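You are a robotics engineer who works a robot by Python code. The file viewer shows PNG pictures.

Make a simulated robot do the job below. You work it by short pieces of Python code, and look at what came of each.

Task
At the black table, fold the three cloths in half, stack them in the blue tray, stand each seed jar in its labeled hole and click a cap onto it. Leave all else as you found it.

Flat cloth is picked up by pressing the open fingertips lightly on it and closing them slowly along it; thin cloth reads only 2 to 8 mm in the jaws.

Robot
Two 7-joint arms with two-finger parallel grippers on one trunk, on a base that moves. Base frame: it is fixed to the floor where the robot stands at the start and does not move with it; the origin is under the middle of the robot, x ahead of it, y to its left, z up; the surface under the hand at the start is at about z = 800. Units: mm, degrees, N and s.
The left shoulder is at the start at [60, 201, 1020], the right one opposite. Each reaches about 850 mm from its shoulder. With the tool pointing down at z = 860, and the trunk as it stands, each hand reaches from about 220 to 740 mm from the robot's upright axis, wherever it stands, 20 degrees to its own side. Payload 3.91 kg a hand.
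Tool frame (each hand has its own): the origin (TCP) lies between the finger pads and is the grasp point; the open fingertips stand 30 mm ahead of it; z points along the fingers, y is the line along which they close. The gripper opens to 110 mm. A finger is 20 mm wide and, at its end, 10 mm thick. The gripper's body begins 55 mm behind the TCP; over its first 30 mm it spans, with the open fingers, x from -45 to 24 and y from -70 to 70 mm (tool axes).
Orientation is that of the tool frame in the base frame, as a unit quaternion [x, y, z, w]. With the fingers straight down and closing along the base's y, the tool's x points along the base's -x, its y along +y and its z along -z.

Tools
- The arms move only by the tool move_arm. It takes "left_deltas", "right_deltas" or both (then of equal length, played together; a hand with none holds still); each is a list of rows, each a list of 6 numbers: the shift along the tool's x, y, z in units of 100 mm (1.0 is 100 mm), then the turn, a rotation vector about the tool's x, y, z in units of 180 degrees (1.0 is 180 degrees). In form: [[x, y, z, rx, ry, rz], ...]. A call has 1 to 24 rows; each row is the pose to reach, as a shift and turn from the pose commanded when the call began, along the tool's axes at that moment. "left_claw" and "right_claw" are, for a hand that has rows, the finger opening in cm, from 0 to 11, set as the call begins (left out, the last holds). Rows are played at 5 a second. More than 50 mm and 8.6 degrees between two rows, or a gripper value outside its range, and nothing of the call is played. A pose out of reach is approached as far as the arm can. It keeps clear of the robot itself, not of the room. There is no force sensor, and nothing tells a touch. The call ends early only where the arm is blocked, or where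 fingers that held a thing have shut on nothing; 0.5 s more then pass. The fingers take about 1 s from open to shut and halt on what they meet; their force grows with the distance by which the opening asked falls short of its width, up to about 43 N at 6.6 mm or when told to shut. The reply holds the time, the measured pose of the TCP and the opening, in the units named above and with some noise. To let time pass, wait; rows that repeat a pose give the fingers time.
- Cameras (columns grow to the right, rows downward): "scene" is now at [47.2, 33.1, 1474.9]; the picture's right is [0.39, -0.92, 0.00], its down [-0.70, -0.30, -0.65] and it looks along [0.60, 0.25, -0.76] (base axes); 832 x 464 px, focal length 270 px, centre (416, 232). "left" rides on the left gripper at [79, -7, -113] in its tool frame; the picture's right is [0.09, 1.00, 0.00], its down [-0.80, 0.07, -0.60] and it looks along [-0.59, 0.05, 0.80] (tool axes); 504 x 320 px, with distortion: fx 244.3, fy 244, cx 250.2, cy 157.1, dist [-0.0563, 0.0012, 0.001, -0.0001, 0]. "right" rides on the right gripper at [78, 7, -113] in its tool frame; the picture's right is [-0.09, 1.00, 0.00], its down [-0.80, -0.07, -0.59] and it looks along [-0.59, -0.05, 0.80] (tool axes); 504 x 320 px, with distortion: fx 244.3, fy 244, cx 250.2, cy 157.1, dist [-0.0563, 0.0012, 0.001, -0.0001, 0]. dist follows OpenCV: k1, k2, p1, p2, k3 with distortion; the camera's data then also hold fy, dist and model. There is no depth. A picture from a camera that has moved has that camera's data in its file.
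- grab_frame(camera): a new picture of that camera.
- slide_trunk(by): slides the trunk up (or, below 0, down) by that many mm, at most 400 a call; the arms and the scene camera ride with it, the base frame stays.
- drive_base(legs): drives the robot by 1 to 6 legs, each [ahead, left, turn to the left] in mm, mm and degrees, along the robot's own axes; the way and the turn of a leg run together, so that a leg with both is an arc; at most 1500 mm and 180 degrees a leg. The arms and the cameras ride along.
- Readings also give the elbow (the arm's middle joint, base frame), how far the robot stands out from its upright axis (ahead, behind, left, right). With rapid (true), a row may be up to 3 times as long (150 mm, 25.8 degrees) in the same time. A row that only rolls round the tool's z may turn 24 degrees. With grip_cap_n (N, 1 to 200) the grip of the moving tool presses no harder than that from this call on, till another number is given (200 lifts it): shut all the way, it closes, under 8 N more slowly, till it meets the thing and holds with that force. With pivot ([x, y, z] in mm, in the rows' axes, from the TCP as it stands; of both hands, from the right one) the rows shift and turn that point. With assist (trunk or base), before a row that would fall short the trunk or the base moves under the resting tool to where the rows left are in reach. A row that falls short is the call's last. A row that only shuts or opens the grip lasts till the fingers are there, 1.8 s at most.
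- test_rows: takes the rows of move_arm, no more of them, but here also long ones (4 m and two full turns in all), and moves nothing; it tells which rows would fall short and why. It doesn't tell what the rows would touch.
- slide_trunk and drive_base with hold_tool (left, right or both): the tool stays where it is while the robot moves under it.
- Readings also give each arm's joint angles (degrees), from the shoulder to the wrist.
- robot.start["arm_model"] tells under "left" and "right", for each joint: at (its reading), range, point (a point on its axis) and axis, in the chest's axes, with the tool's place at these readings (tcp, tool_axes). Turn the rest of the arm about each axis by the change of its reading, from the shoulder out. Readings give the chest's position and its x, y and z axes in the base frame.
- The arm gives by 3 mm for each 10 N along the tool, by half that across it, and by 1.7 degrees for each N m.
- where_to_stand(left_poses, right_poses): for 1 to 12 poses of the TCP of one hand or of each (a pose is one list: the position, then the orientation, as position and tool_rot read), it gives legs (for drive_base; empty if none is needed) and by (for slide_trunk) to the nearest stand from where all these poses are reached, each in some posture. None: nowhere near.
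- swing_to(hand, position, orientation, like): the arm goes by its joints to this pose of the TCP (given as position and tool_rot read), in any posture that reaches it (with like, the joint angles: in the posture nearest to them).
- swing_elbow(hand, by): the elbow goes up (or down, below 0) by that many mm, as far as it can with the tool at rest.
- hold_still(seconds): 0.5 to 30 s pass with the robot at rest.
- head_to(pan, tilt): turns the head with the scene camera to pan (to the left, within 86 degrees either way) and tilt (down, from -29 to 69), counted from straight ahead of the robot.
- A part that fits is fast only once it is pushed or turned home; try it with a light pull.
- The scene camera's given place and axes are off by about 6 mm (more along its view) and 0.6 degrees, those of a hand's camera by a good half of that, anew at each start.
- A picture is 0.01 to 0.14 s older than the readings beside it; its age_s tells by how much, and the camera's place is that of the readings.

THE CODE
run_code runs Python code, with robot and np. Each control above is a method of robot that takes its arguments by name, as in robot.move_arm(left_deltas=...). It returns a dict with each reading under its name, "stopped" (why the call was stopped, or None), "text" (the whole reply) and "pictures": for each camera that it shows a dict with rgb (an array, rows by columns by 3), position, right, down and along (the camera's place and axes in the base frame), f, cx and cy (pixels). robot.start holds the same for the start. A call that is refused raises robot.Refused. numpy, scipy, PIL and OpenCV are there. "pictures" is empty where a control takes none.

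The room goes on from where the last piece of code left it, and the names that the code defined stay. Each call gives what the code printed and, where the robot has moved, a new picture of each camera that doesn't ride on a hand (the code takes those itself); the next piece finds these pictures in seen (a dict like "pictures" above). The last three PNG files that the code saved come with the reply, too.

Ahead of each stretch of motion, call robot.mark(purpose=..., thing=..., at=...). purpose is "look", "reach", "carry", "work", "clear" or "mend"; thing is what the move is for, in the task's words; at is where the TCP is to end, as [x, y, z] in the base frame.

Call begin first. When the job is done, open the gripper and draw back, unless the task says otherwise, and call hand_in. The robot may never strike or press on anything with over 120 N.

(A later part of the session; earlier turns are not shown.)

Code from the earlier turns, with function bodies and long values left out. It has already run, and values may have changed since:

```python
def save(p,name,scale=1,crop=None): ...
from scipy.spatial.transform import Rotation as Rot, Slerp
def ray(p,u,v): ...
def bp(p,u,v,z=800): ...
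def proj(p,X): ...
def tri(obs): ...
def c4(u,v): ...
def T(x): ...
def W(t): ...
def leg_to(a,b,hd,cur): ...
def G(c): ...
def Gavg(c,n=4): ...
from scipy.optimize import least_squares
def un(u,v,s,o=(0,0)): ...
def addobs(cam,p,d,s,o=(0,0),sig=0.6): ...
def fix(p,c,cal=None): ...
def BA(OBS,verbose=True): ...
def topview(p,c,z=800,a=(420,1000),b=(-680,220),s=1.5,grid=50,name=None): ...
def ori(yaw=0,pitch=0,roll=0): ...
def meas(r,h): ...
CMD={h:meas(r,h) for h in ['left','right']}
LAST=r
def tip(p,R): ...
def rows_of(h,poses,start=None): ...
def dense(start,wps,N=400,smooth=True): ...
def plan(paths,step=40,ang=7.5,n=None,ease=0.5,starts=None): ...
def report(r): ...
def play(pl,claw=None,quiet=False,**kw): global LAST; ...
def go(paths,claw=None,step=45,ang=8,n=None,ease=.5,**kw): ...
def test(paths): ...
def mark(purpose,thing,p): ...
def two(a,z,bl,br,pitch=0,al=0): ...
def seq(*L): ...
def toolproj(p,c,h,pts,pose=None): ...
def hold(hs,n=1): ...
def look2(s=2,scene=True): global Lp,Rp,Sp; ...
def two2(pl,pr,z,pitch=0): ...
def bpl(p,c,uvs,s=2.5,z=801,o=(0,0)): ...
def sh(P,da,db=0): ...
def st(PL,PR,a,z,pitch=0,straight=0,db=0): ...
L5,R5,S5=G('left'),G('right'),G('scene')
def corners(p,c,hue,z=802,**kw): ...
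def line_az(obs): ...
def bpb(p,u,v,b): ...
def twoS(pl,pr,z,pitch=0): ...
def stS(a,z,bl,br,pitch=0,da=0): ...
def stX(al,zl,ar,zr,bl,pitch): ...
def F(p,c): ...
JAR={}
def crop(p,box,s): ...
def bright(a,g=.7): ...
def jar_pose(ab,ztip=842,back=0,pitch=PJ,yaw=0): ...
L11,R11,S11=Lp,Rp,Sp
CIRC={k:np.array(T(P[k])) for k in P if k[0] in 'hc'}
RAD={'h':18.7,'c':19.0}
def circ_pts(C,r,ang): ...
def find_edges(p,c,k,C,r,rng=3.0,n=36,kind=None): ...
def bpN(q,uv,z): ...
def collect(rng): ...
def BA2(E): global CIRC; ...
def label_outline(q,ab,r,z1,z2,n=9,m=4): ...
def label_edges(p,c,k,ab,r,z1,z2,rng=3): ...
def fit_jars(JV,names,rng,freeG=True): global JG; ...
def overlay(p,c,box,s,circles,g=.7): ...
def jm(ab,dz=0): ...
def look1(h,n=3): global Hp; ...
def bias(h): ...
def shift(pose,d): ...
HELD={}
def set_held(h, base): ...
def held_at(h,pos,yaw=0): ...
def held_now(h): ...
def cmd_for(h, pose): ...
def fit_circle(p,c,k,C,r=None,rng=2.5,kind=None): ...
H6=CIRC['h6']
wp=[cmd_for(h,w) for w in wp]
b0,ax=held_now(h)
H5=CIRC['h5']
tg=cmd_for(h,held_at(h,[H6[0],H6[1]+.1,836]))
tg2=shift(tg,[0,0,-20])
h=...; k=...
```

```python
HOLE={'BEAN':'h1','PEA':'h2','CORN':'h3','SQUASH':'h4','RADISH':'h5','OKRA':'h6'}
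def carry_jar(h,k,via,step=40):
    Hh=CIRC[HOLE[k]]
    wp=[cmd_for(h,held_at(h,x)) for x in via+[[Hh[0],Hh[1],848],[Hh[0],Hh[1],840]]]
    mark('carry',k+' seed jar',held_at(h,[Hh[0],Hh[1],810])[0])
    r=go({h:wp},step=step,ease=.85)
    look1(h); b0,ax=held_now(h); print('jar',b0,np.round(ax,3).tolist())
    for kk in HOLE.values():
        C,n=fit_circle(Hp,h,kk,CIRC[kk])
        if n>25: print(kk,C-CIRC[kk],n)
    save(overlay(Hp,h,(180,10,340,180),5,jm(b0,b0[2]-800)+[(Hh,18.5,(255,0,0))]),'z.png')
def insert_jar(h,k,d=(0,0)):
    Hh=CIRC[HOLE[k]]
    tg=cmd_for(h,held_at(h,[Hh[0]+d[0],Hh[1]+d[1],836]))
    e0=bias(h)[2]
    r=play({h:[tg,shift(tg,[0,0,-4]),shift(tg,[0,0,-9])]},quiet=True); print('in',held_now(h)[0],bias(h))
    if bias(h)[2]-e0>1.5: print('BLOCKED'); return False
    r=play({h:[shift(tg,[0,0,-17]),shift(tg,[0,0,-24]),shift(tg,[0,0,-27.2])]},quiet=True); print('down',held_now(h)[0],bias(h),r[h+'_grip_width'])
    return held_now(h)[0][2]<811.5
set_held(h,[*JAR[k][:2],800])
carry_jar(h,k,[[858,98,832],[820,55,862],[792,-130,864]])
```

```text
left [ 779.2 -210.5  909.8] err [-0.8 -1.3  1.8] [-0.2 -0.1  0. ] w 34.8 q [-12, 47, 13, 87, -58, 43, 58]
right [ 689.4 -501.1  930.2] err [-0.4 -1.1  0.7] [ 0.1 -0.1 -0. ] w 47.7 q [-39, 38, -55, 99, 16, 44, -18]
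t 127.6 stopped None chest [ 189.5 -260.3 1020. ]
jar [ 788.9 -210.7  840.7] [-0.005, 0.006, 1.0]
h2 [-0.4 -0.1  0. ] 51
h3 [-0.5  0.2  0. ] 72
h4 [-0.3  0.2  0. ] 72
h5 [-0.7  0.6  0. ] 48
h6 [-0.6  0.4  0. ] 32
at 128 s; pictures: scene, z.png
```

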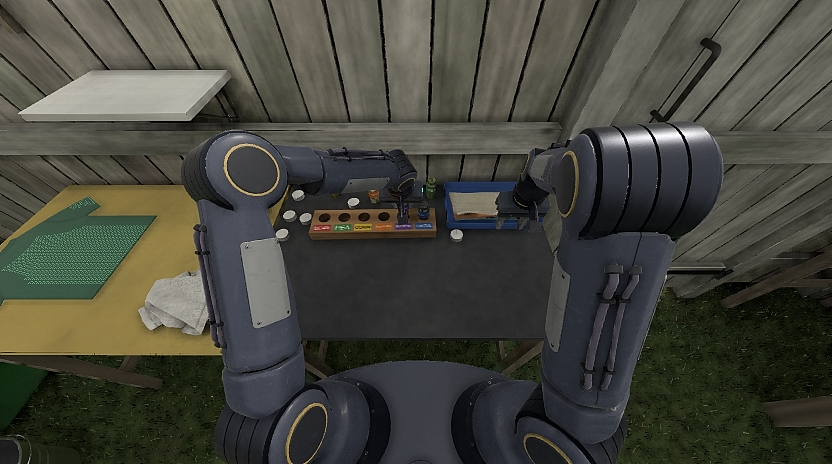

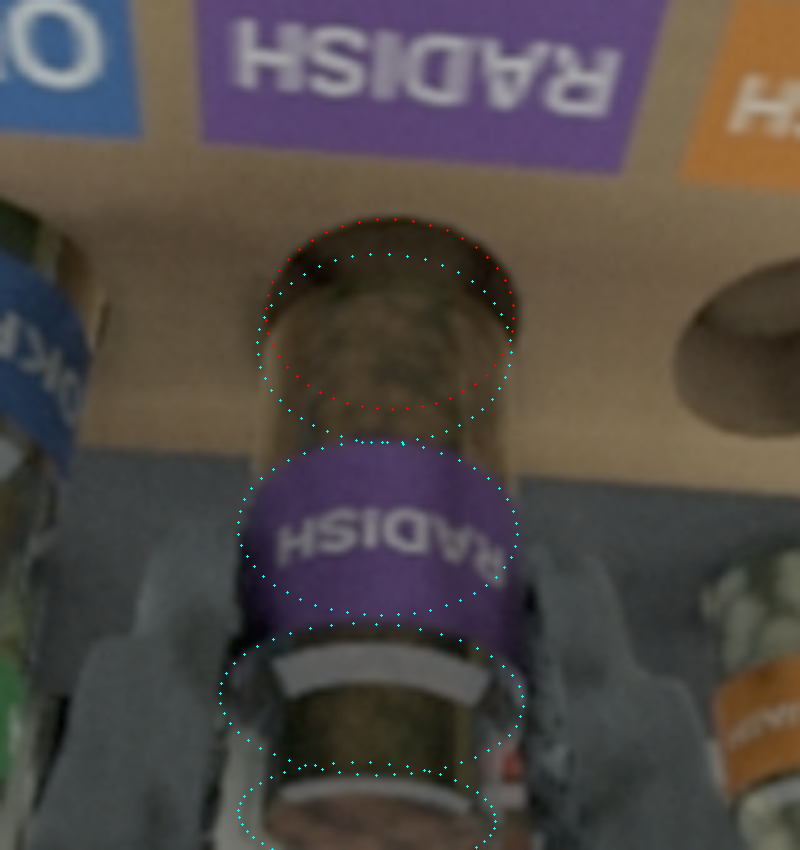

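```python
def tipof(pose): return pose[0]+30*pose[1][:,2]
def next_jar(h,k0,k,pitch=25,via=()):
    mark('clear',k0+' seed jar',CMD[h][0]+[-8,0,50])
    r=play(hold([h]),claw={h:49},quiet=True)
    p0=CMD[h]; pre=shift(jar_pose(JAR[k],back=66,pitch=pitch),-bias(h))
    mark('reach',k+' seed jar',jar_pose(JAR[k],pitch=pitch)[0])
    r=go({h:[shift(p0,[-6,0,46])]+[tip(v,ori(0,pitch)) for v in via]+[pre]},claw={h:52},step=36,ease=.85)
    look1(h); old=JAR[k].copy()
    for rng in (4,2): fit_jars([(h,Hp)],[k],rng,False)
    print('moved',JAR[k]-old)
    save(overlay(Hp,h,(180,10,340,180),5,jm(JAR[k])),'z.png'); save(Hp,'l.png',2)
if insert_jar(h,k,(-.4,0)):
    JAR['PEA']=np.array([916,-298,875.])
    next_jar(h,k,'PEA',28,[(825,-240,912)])
```

```text
in [ 787.6 -210.4  826.4] [-0.9 -1.8  1.3]
down [ 787.3 -209.8  809.9] [-1.3 -1.3  2.9] 34.8
left [ 874.4 -298.   926.7] err [-0.9 -0.9  1.4] [-0.2  0.1 -0.1] w 51.7 q [-19, 66, 16, 51, -54, 55, 47]
right [ 689.4 -501.4  930.1] err [-0.4 -1.4  0.6] [ 0.1 -0.1 -0. ] w 47.7 q [-39, 38, -55, 99, 16, 44, -18]
t 133.1 stopped None chest [ 189.7 -260.6 1019.5]
rms 1.8030716839275789 [ 18.6 833.4 859.7] {'PEA': (array([ 919.7, -299.8]), 1)}
rms 0.0 [ 18.6 833.4 859.7] {'PEA': (array([ 919.7, -299.8]), 0)}
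moved [ 3.7 -1.8  0. ]
at 133 s; pictures: scene, z.png, l.png
```

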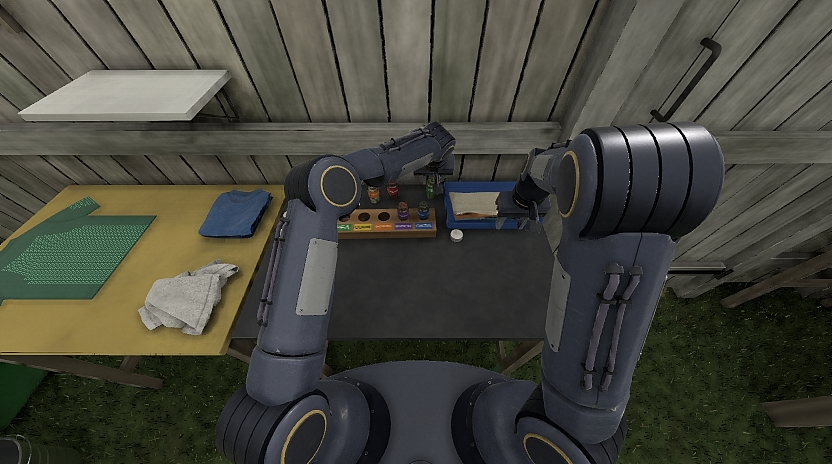

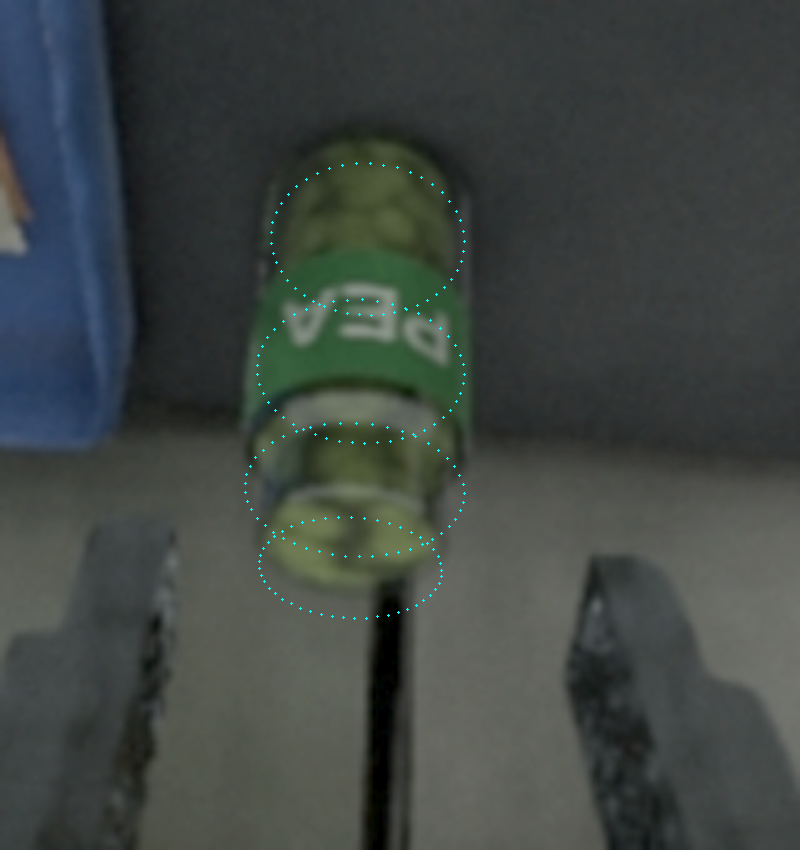

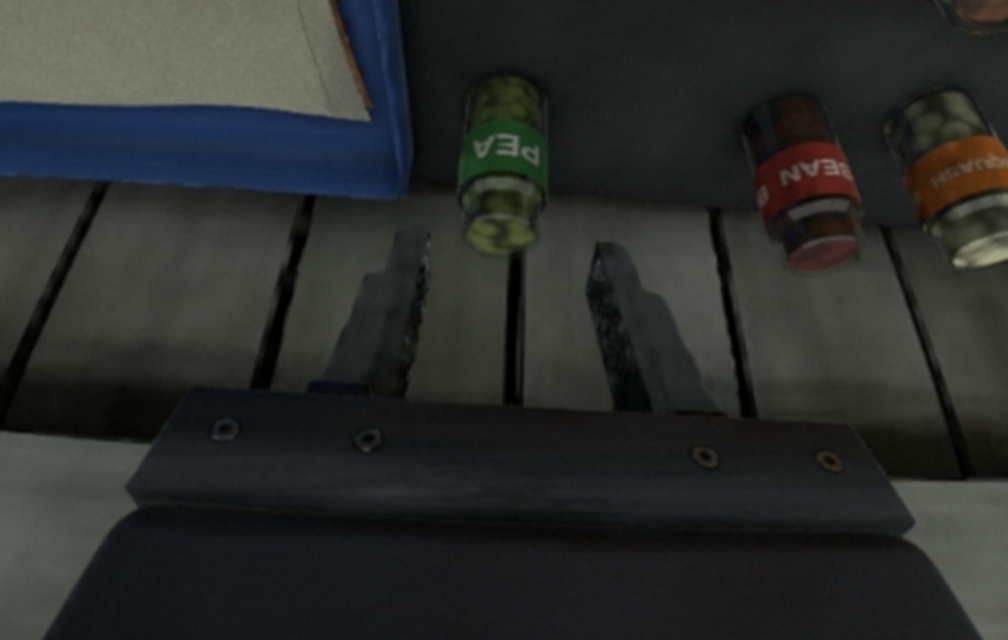

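```python
k='PEA'; L13=Hp
JAR[k]=np.array([908,-299.5,875.])
for rng in (4,2): fit_jars([('left',Hp),('right',R5),('right',R11)],[k],rng,False)
for rng in (2,): fit_jars([('left',Hp)],[k,'BEAN','SQUASH'],rng,False)
save(overlay(Hp,h,(180,10,340,180),5,jm(JAR[k])),'z.png')
```

```text
rms 3.2742183704996664 [ 18.6 833.4 859.7] {'PEA': (array([ 908.8, -300.6]), 2)}
rms 1.0235867419566045 [ 18.6 833.4 859.7] {'PEA': (array([ 908.7, -300.6]), 1)}
rms 0.9279242129606992 [ 18.6 833.4 859.7] {'PEA': (array([ 908.7, -300.6]), 1), 'BEAN': (array([ 902.4, -170.7]), 1), 'SQUASH': (array([ 886.9, -106.6]), 1)}
at 133 s; pictures: z.png
```

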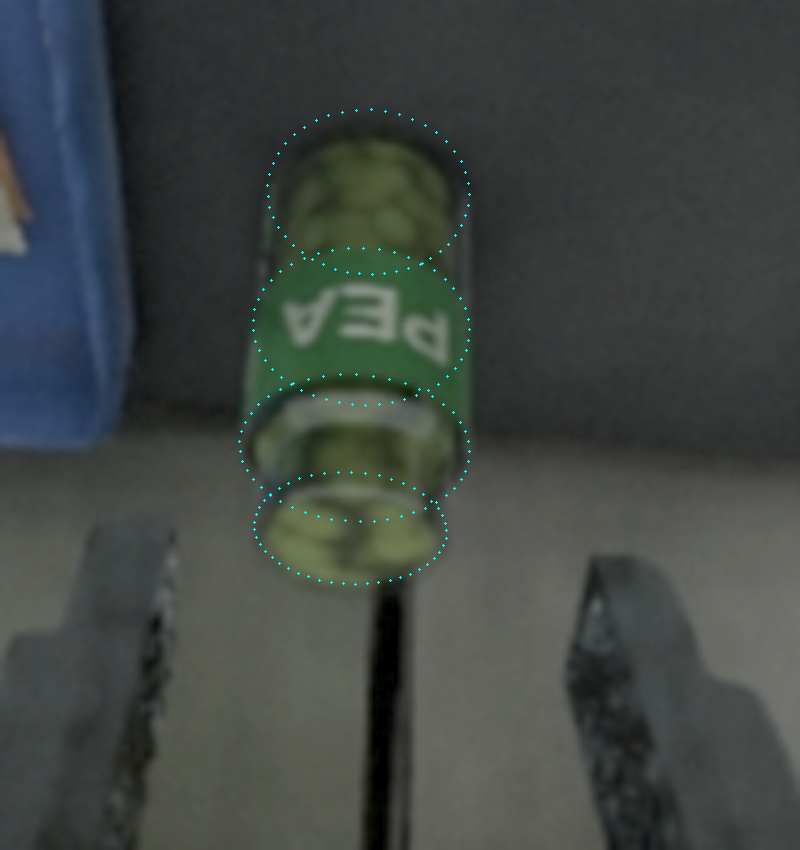

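```python
def grab_jar(h,k,pitch):
    gp=shift(jar_pose(JAR[k],pitch=pitch),-bias(h))
    mark('reach',k+' seed jar',gp[0])
    r=go({h:[gp]},step=22,ease=1,quiet=True); print('at',bias(h),r['stopped'])
    r=play(hold([h]),claw={h:0},grip_cap_n=18,quiet=True); print('grip',r[h+'_grip_width'],bias(h))
    look1(h,2); old=JAR[k].copy(); fit_jars([(h,Hp)],[k],2.5,False); print('in hand shift',JAR[k]-old); JAR[k]=old
    set_held(h,[*JAR[k][:2],800]); return 33<r[h+'_grip_width']<37
if grab_jar(h,k,28):
    carry_jar(h,k,[[890,-299,826],[846,-275,860],[838,-195,866],[800,-85,862]])
```

```text
at [-1.3 -0.6  1.5] None
grip 35.2 [-1.1 -0.7  1.3]
rms 1.9756513781613423 [ 18.6 833.4 859.7] {'PEA': (array([ 908., -301.]), 1)}
in hand shift [-0.7 -0.4  0. ]
left [772.3 -24.1 908.7] err [-1.  -0.6  1.6] [-0.1  0.3 -0.1] w 35.2 q [12, 35, 15, 96, -55, 31, 37]
right [ 689.5 -500.7  930.3] err [-0.3 -0.7  0.8] [ 0.1 -0.1 -0. ] w 47.7 q [-39, 38, -55, 99, 16, 44, -18]
t 139.6 stopped None chest [ 189.4 -259.8 1019.5]
jar [783.4 -24.2 840.3] [0.002, 0.002, 1.0]
h1 [-0.3  0.3  0. ] 72
h2 [-0.5  0.5  0. ] 48
h3 [0.  0.4 0. ] 72
h4 [0.2 0.2 0. ] 72
h5 [0.5 0.9 0. ] 31
at 140 s; pictures: scene, z.png
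```

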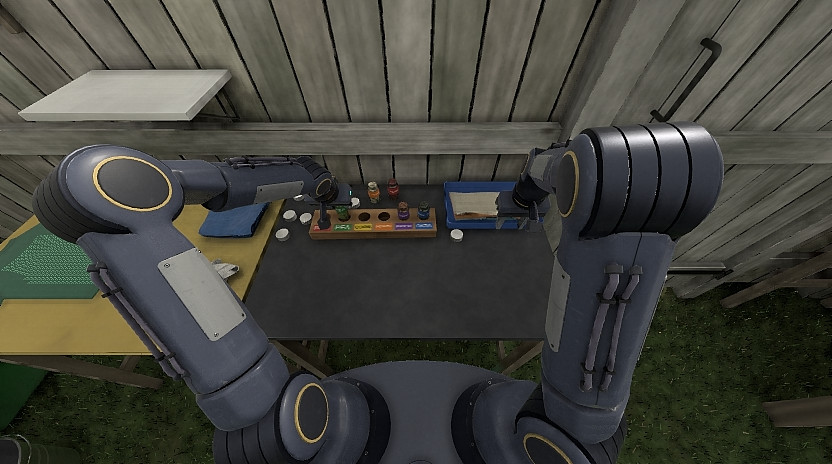

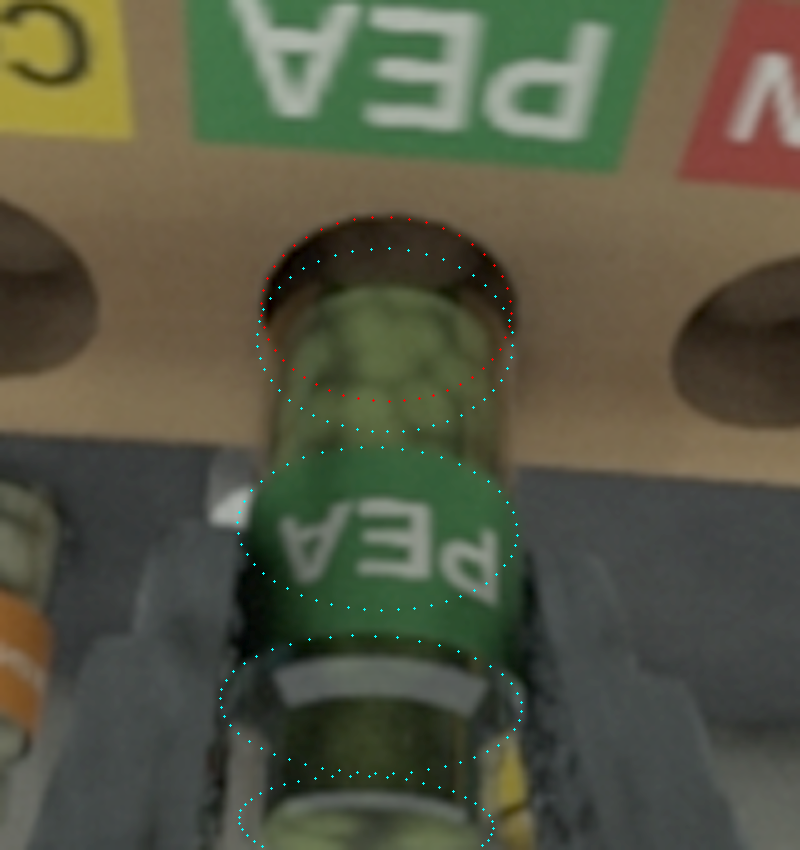

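```python
if insert_jar(h,k,(0,.1)):
    next_jar(h,k,'CORN',28,[(822,0,912)]); k='CORN'
```

```text
in [783.7 -24.8 826.9] [-1.3 -1.2  1.4]
down [784.2 -25.1 810.1] [-0.8 -1.5  2.8] 35.2
left [873.8  33.5 926.2] err [-1.5 -0.7  1. ] [-0.1 -0.1 -0.1] w 52.1 q [18, 47, 22, 67, -46, 44, 15]
right [ 689.3 -500.6  930.3] err [-0.5 -0.6  0.8] [ 0.1 -0.1 -0. ] w 47.7 q [-39, 38, -55, 99, 16, 44, -18]
t 144.7 stopped None chest [ 189.5 -259.7 1019.5]
rms 0.4401974859543403 [ 18.6 833.4 859.7] {'CORN': (array([916.1,  33.4]), 1)}
rms 0.532078519956014 [ 18.6 833.4 859.7] {'CORN': (array([916.1,  33.4]), 1)}
moved [-0.1  0.5  0. ]
at 145 s; pictures: scene, z.png, l.png
```

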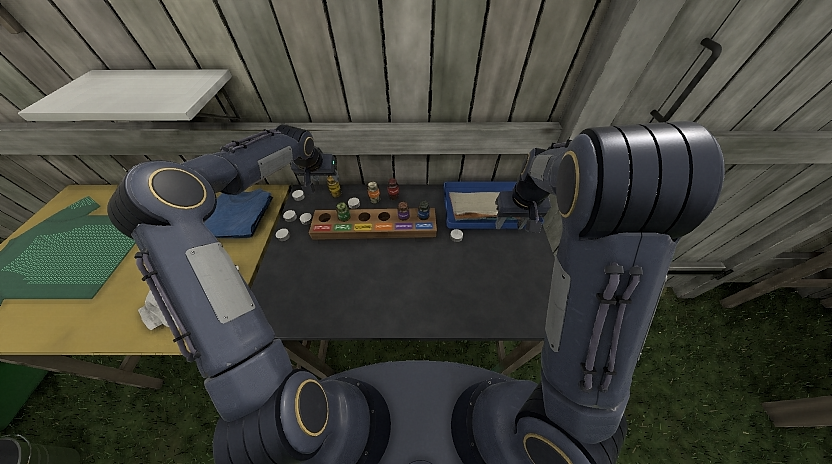

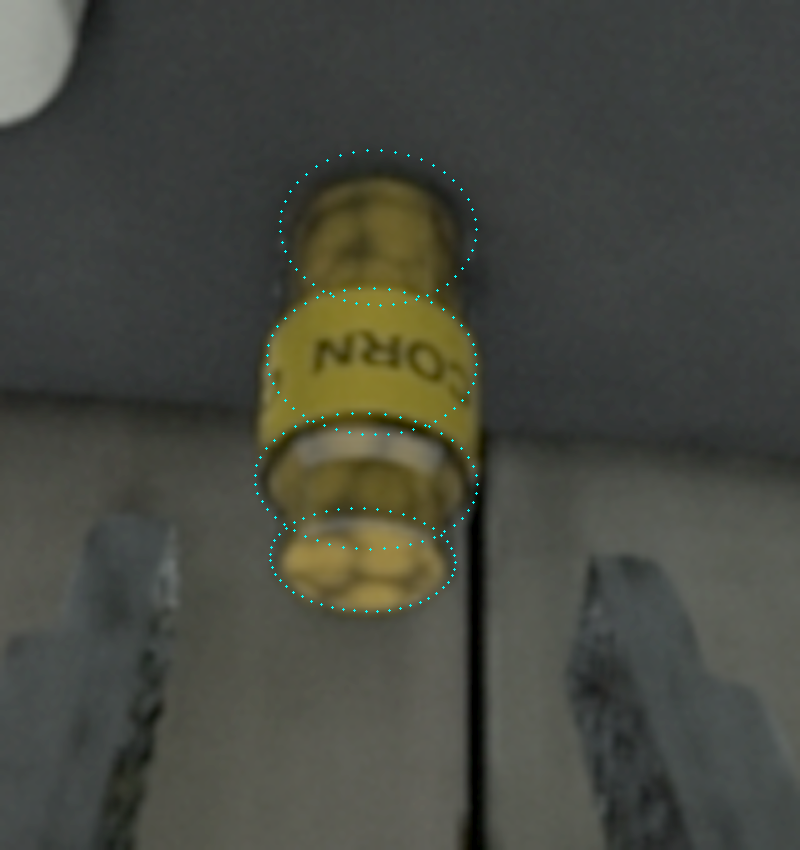

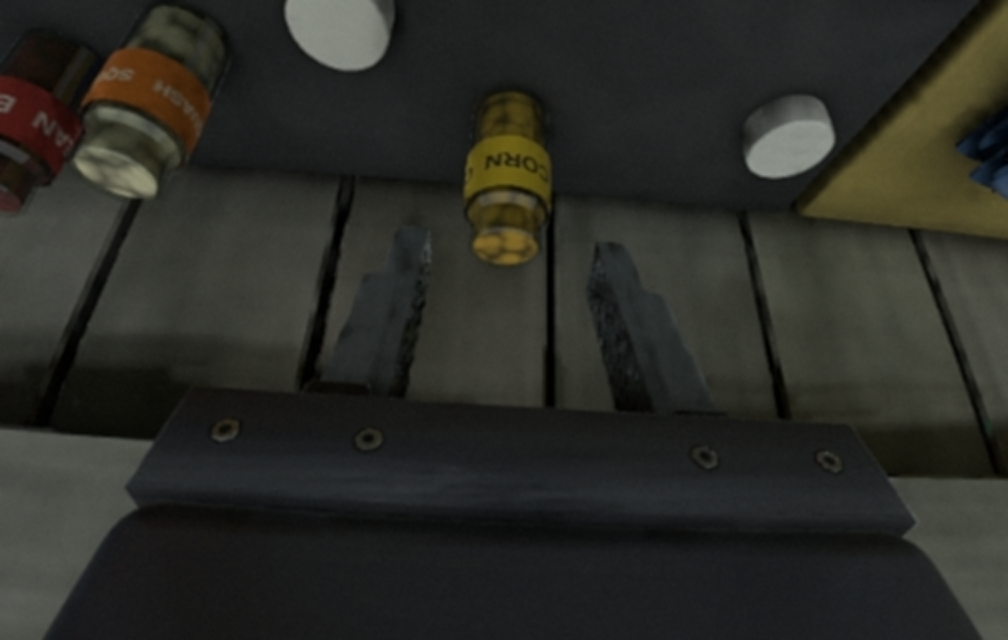

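```python
if grab_jar(h,k,28):
    carry_jar(h,k,[[897,28,826],[858,-18,856],[828,-72,861]],step=32)
```

```text
at [-1.2 -0.4  1.1] None
grip 34.8 [-1.1 -0.8  1.8]
rms 1.2183140929825618 [ 18.6 833.4 859.7] {'CORN': (array([916.2,  33.5]), 1)}
in hand shift [0.1 0.1 0. ]
left [774.6 -86.1 909.3] err [-1.  -1.1  1.8] [-0.2  0.2 -0.1] w 34.8 q [2, 37, 12, 96, -58, 33, 47]
right [ 689.5 -500.8  930.4] err [-0.2 -0.8  0.9] [ 0.1 -0.1 -0. ] w 47.7 q [-39, 38, -55, 99, 16, 44, -18]
t 150.4 stopped None chest [ 189.4 -260.  1020. ]
jar [785.1 -86.3 840. ] [0.002, -0.0, 1.0]
h1 [-0.1  0.1  0. ] 72
h2 [-0.6  0.3  0. ] 34
h3 [-0.2  0.2  0. ] 48
h4 [0.3 0.  0. ] 72
h5 [0.2 0.6 0. ] 39
at 150 s; pictures: scene, z.png
```

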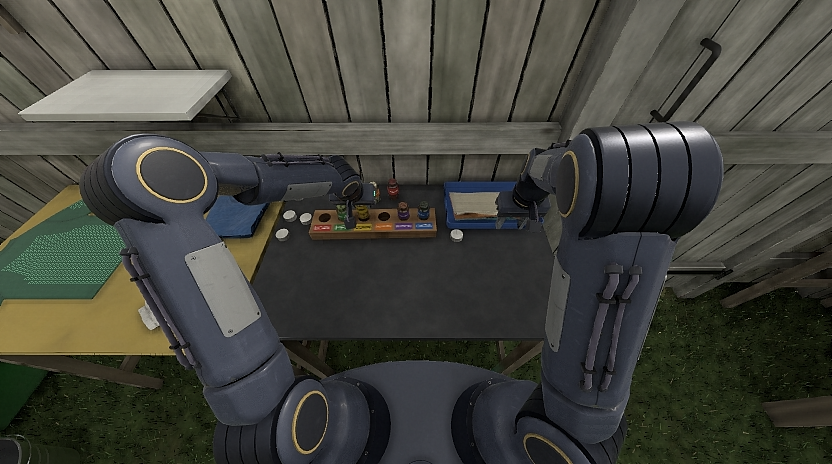

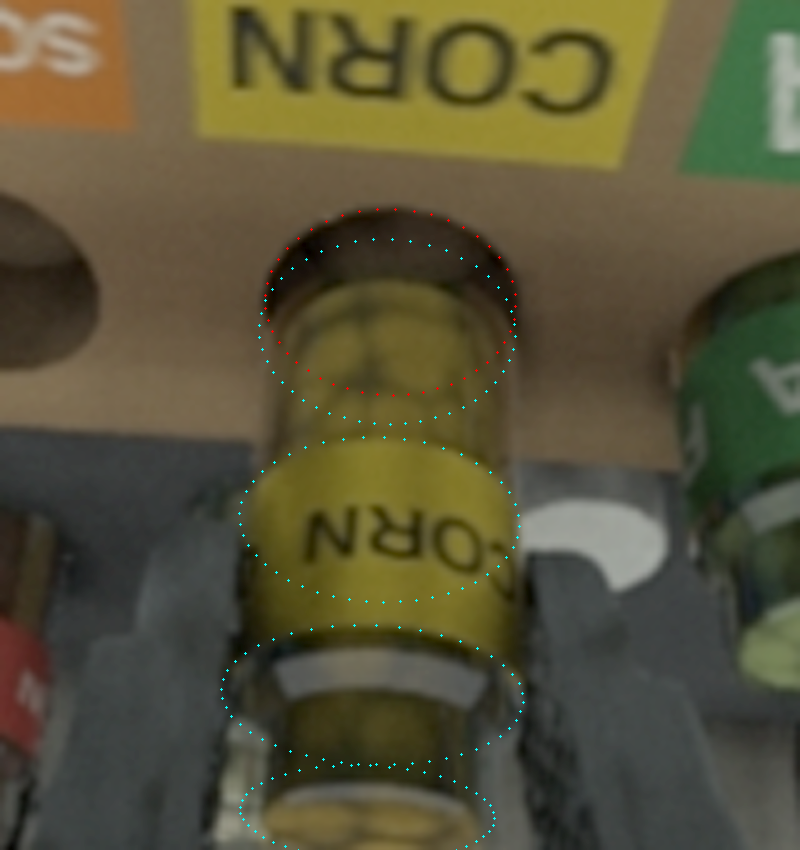

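```python
def next_jar(h,k0,k,pitch=25,via=()):
    mark('clear',k0+' seed jar',CMD[h][0]+[-8,0,50])
    r=play(hold([h]),claw={h:47},quiet=True)
    p0=CMD[h]; pre=shift(jar_pose(JAR[k],back=66,pitch=pitch),-bias(h))
    mark('reach',k+' seed jar',jar_pose(JAR[k],pitch=pitch)[0])
    r=go({h:[shift(p0,[-4,0,46])]+[tip(v,ori(0,pitch)) for v in via]+[pre]},step=36,ease=.85)
    look1(h); old=JAR[k].copy()
    for rng in (4,2): fit_jars([(h,Hp)],[k],rng,False)
    print('moved',JAR[k]-old)
    save(overlay(Hp,h,(180,10,340,180),5,jm(JAR[k])),'z.png'); save(Hp,'l.png',2)
if insert_jar(h,k,(0,0)):
    next_jar(h,k,'SQUASH',25,[(820,-96,910)]); k='SQUASH'
```

```text
in [785.1 -86.  827. ] [-0.9 -1.1  1.8]
down [785.4 -85.7 809.9] [-0.9 -0.9  2.9] 34.8
left [ 849.1 -106.3  928.6] err [-1.2 -0.4  1.5] [ 0.2  0.2 -0.1] w 46.9 q [1, 48, 18, 73, -50, 47, 35]
right [ 688.8 -500.9  930.3] err [-1.  -0.9  0.8] [ 0.1 -0.1 -0. ] w 47.7 q [-39, 37, -55, 99, 16, 44, -18]
t 155.3 stopped None chest [ 189.6 -260.1 1019.6]
rms 0.42082018260489573 [ 18.6 833.4 859.7] {'SQUASH': (array([ 887.7, -105.6]), 1)}
rms 0.4802802513460259 [ 18.6 833.4 859.7] {'SQUASH': (array([ 887.6, -105.6]), 1)}
moved [0.8 1.  0. ]
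at 155 s; pictures: scene, z.png, l.png
```

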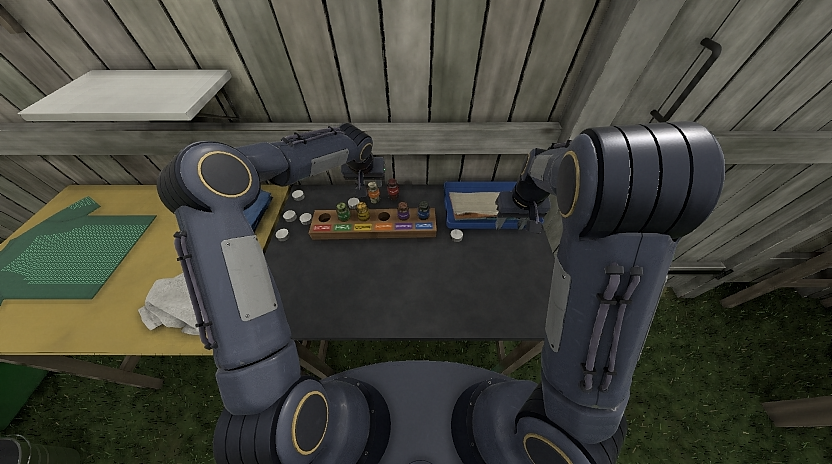

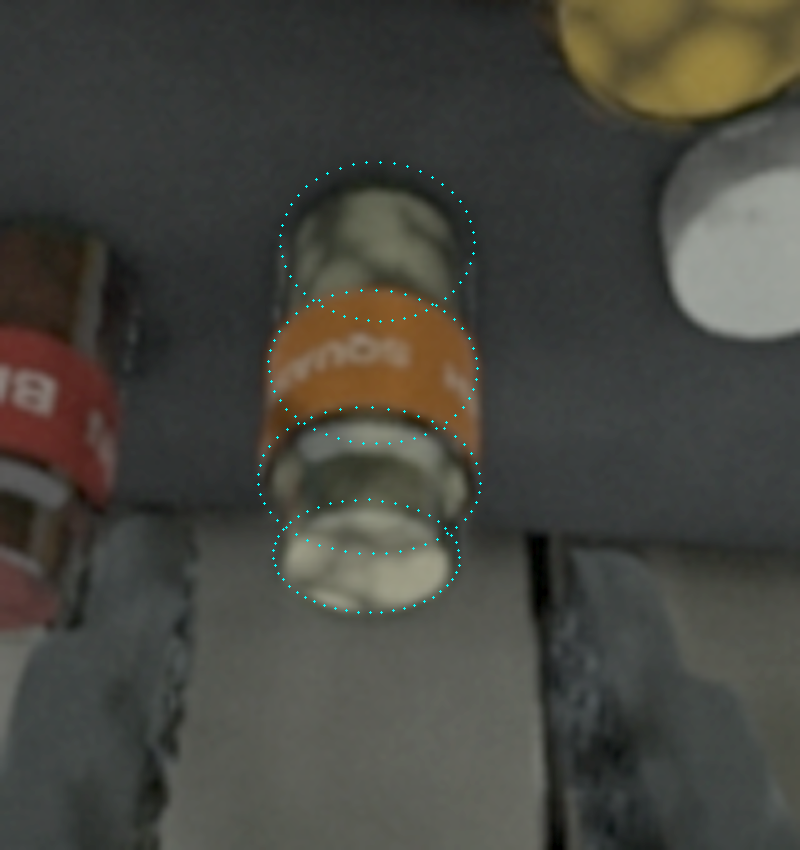

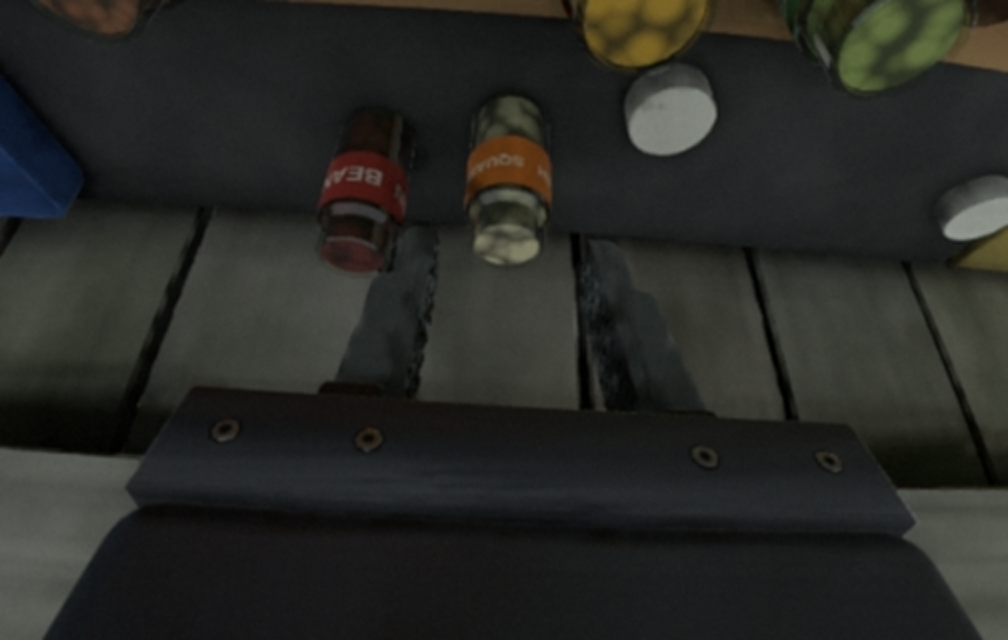

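```python
if grab_jar(h,k,25):
    carry_jar(h,k,[[873,-111,827],[832,-141,855]],step=28)
```

```text
at [-0.8 -0.1  1.3] None
grip 35.0 [-0.8 -0.8  1.4]
rms 1.9431011938410045 [ 18.6 833.4 859.7] {'SQUASH': (array([ 887.6, -105.5]), 1)}
in hand shift [0.  0.1 0. ]
left [ 776.8 -148.6  909.6] err [-1.5 -1.1  1.9] [ 0.1  0.  -0.2] w 34.8 q [-5, 42, 12, 91, -56, 40, 51]
right [ 688.9 -501.1  930.2] err [-0.9 -1.1  0.7] [ 0.1 -0.1 -0. ] w 47.7 q [-39, 37, -55, 99, 16, 44, -18]
t 160.3 stopped None chest [ 189.5 -260.1 1019.4]
jar [ 786.1 -148.4  840.5] [0.0, 0.002, 1.0]
h1 [-0.3 -0.4  0. ] 52
h2 [-0.8  0.2  0. ] 34
h3 [-0.5  0.   0. ] 27
h4 [-0.3  0.2  0. ] 39
h5 [-0.3  0.6  0. ] 26
h6 [-0.3  0.5  0. ] 34
at 160 s; pictures: scene, z.png
```

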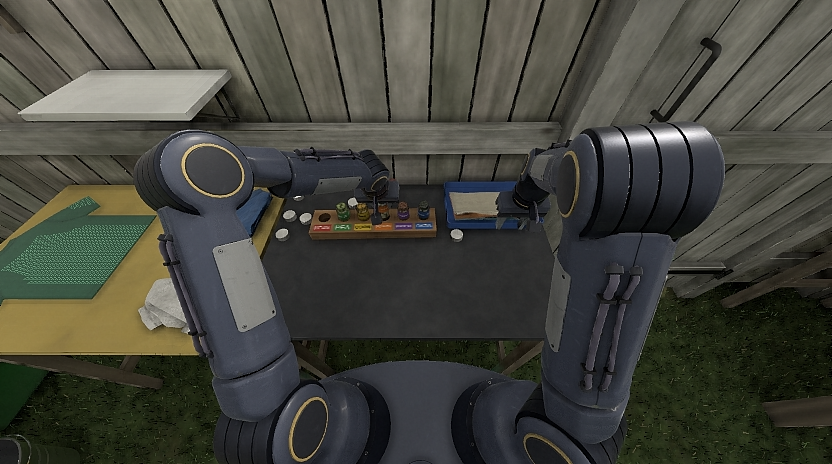

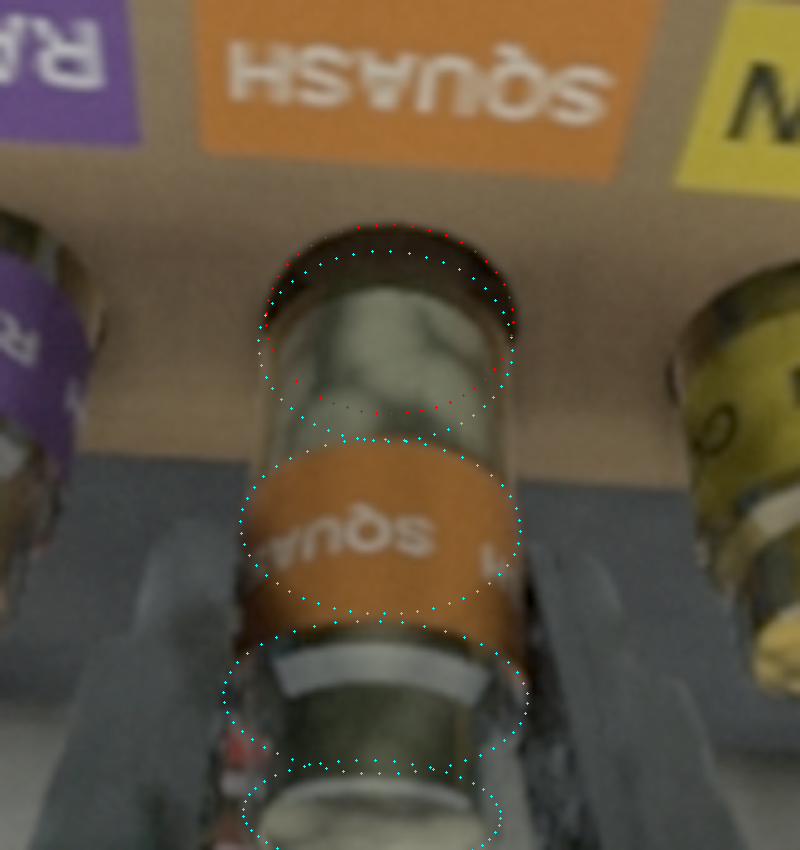

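```python
if insert_jar(h,k,(-.1,0)):
    next_jar(h,k,'BEAN',26,[(824,-158,910)]); k='BEAN'
```

```text
in [ 787.  -147.2  826.4] [-1.1 -0.3  1.3]
down [ 787.  -147.4  809.9] [-1.3 -0.4  3. ] 34.8
left [ 863.8 -170.4  928.3] err [-0.7 -0.3  1.1] [ 0.2  0.3 -0.1] w 46.9 q [-6, 54, 16, 66, -52, 50, 40]
right [ 688.8 -501.   930.2] err [-1.  -1.   0.7] [ 0.1 -0.1 -0. ] w 47.7 q [-39, 37, -55, 100, 16, 44, -18]
t 164.5 stopped None chest [ 189.8 -260.2 1020.5]
rms 0.3927610872758665 [ 18.6 833.4 859.7] {'BEAN': (array([ 902.9, -170.1]), 1)}
rms 0.442791709054537 [ 18.6 833.4 859.7] {'BEAN': (array([ 902.9, -170. ]), 1)}
moved [0.6 0.7 0. ]
at 165 s; pictures: scene, z.png, l.png
```

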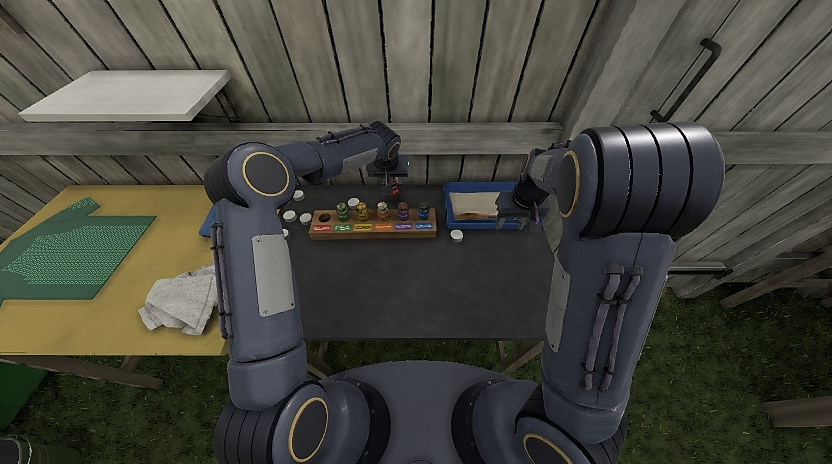

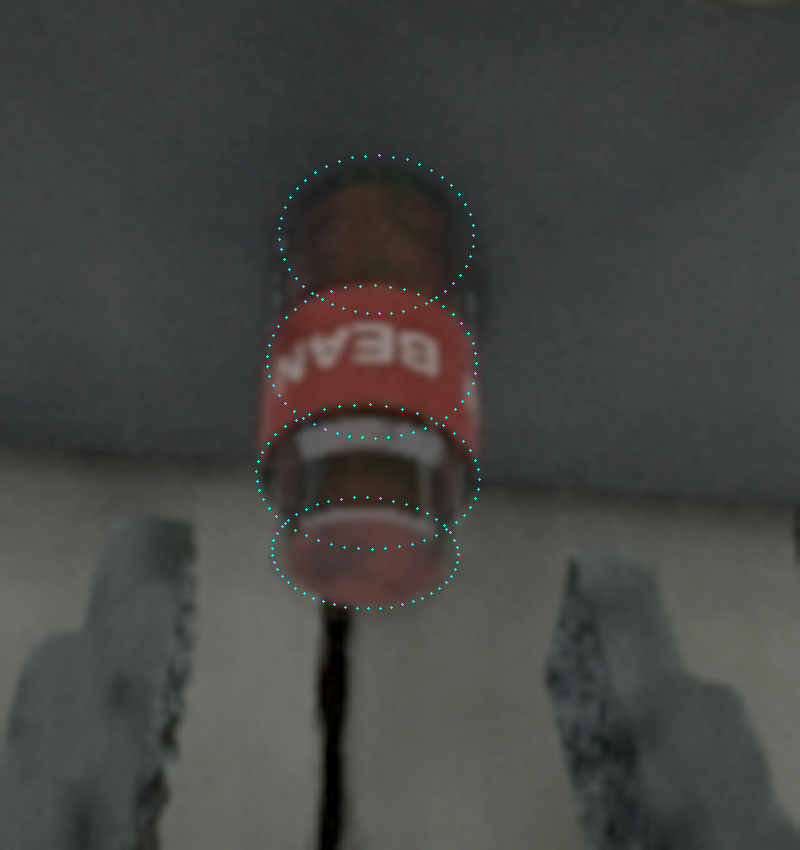

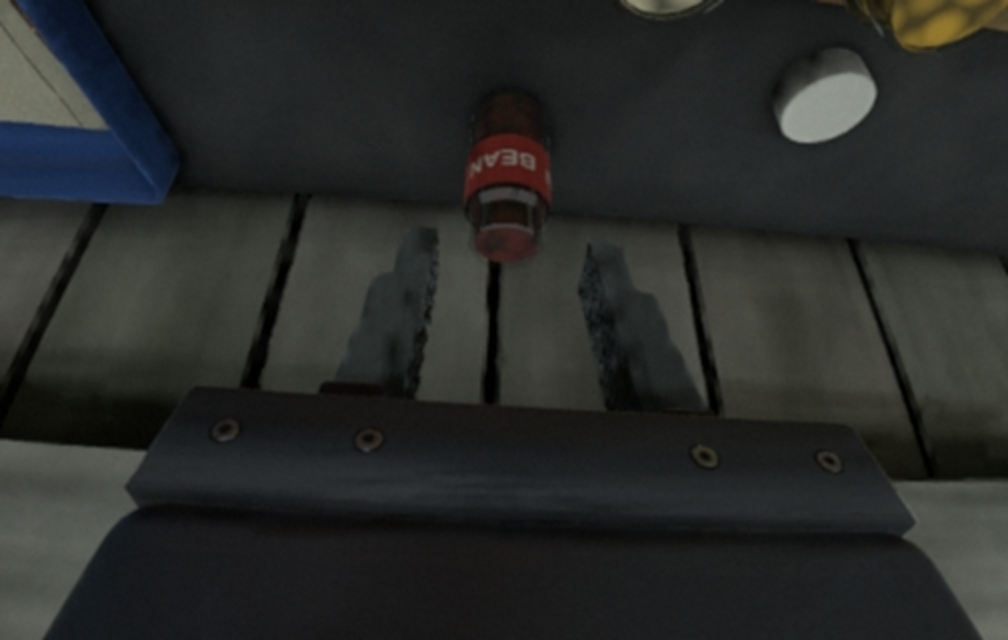

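```python
if grab_jar(h,k,26):
    carry_jar(h,k,[[888,-160,828],[856,-100,856],[848,0,860],[815,36,858]])
```

```text
at [-1.5 -0.6  0.7] None
grip 35.0 [-1.4 -0.8  1.5]
rms 0.9471556527186903 [ 18.6 833.4 859.7] {'BEAN': (array([ 903. , -170.5]), 1)}
in hand shift [ 0.  -0.5  0. ]
left [770.4  38.5 909. ] err [-2.1  0.1  1.1] [ 0.2  0.  -0.1] w 34.8 q [22, 34, 19, 93, -49, 33, 23]
right [ 689.  -500.6  930.6] err [-0.8 -0.6  1.1] [ 0.1 -0.1 -0. ] w 47.7 q [-39, 38, -55, 99, 16, 44, -18]
t 169.9 stopped None chest [ 189.5 -259.7 1020.3]
jar [781.1  38.7 839.6] [0.002, -0.0, 1.0]
h1 [-1.4  1.   0. ] 48
h2 [-1.4  1.4  0. ] 37
h3 [-1.4  1.3  0. ] 43
h4 [-1.   1.6  0. ] 33
at 170 s; pictures: scene, z.png
```

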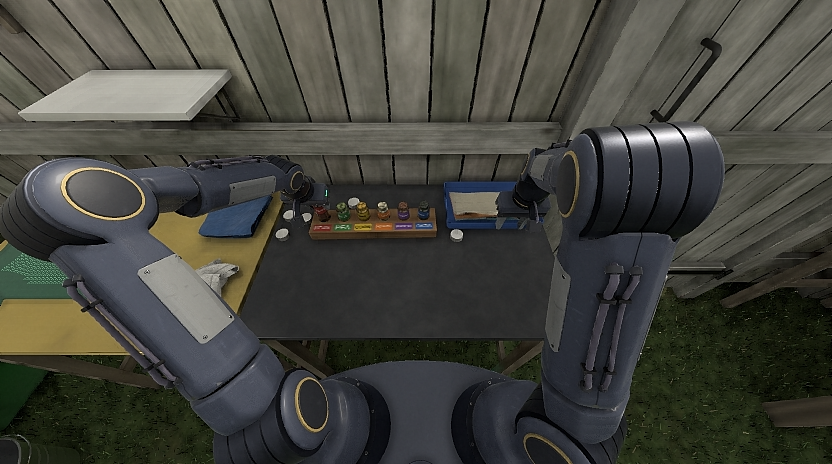

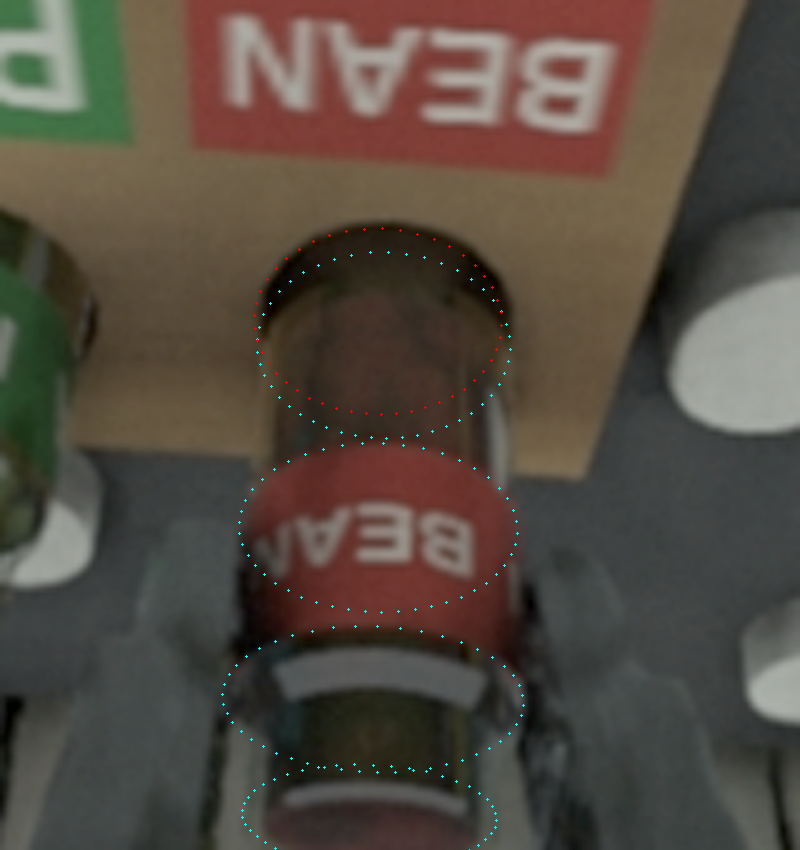

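```python
if insert_jar(h,k,(-.9,.7)):
    mark('clear','BEAN seed jar',CMD[h][0]+[-4,0,50])
    r=play(hold([h]),claw={h:47},quiet=True)
    p0=CMD[h]; C=CIRC['c3']; b=bias(h); b[2]=1.2
    mark('reach','cap for BEAN',[C[0],C[1],833])
    path={h:[shift(p0,[-3,0,50]),tip([792,85,912],ori(-50,11)),tip([C[0],C[1]+2,880],ori(-87,1)),shift(tip([C[0],C[1],836],ori(-90,0)),-b)]}
    test(path)
    pl=plan(path,step=36,ang=8.2,ease=.5)
    r=play({h:pl[h]},claw={h:50})
    look1(h); L14=Hp
    for kk in ['c1','c2','c3','c4']: print(kk,fit_circle(Hp,h,kk,CIRC[kk]),CIRC[kk])
    save(Hp,'l.png',2.5); Sp=Gavg('scene',3); save(Sp,'s.png',6,(270,170,470,260))
```

```text
in [781.8  38.4 827.2] [-1.3 -0.1  1.3]
down [782.1  38.  810. ] [-1.1 -0.4  2.3] 34.8
every row is in reach
left [798.8 107.9 865.9] err [-1.2 -0.1  1.1] [-0.2  0.1  0.1] w 49.7 q [29, 57, 34, 55, -50, 76, -85]
right [ 688.8 -500.4  930.4] err [-0.9 -0.4  0.9] [ 0.1 -0.1 -0. ] w 47.7 q [-39, 38, -55, 100, 16, 44, -18]
t 176.3 stopped None chest [ 189.7 -259.4 1020.8]
c1 (array([905.9, 163.6, 815.8]), 49) [906.3 163.4 815.8]
c2 (array([810.5, 165.2, 815.8]), 52) [810.4 164.9 815.8]
c3 (array([798.8, 108.3, 815.8]), 40) [798.8 108.2 815.8]
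c4 (array([733.9, 164.8, 815.8]), 48) [733.3 164.6 815.8]
at 176 s; pictures: scene, l.png, s.png
```

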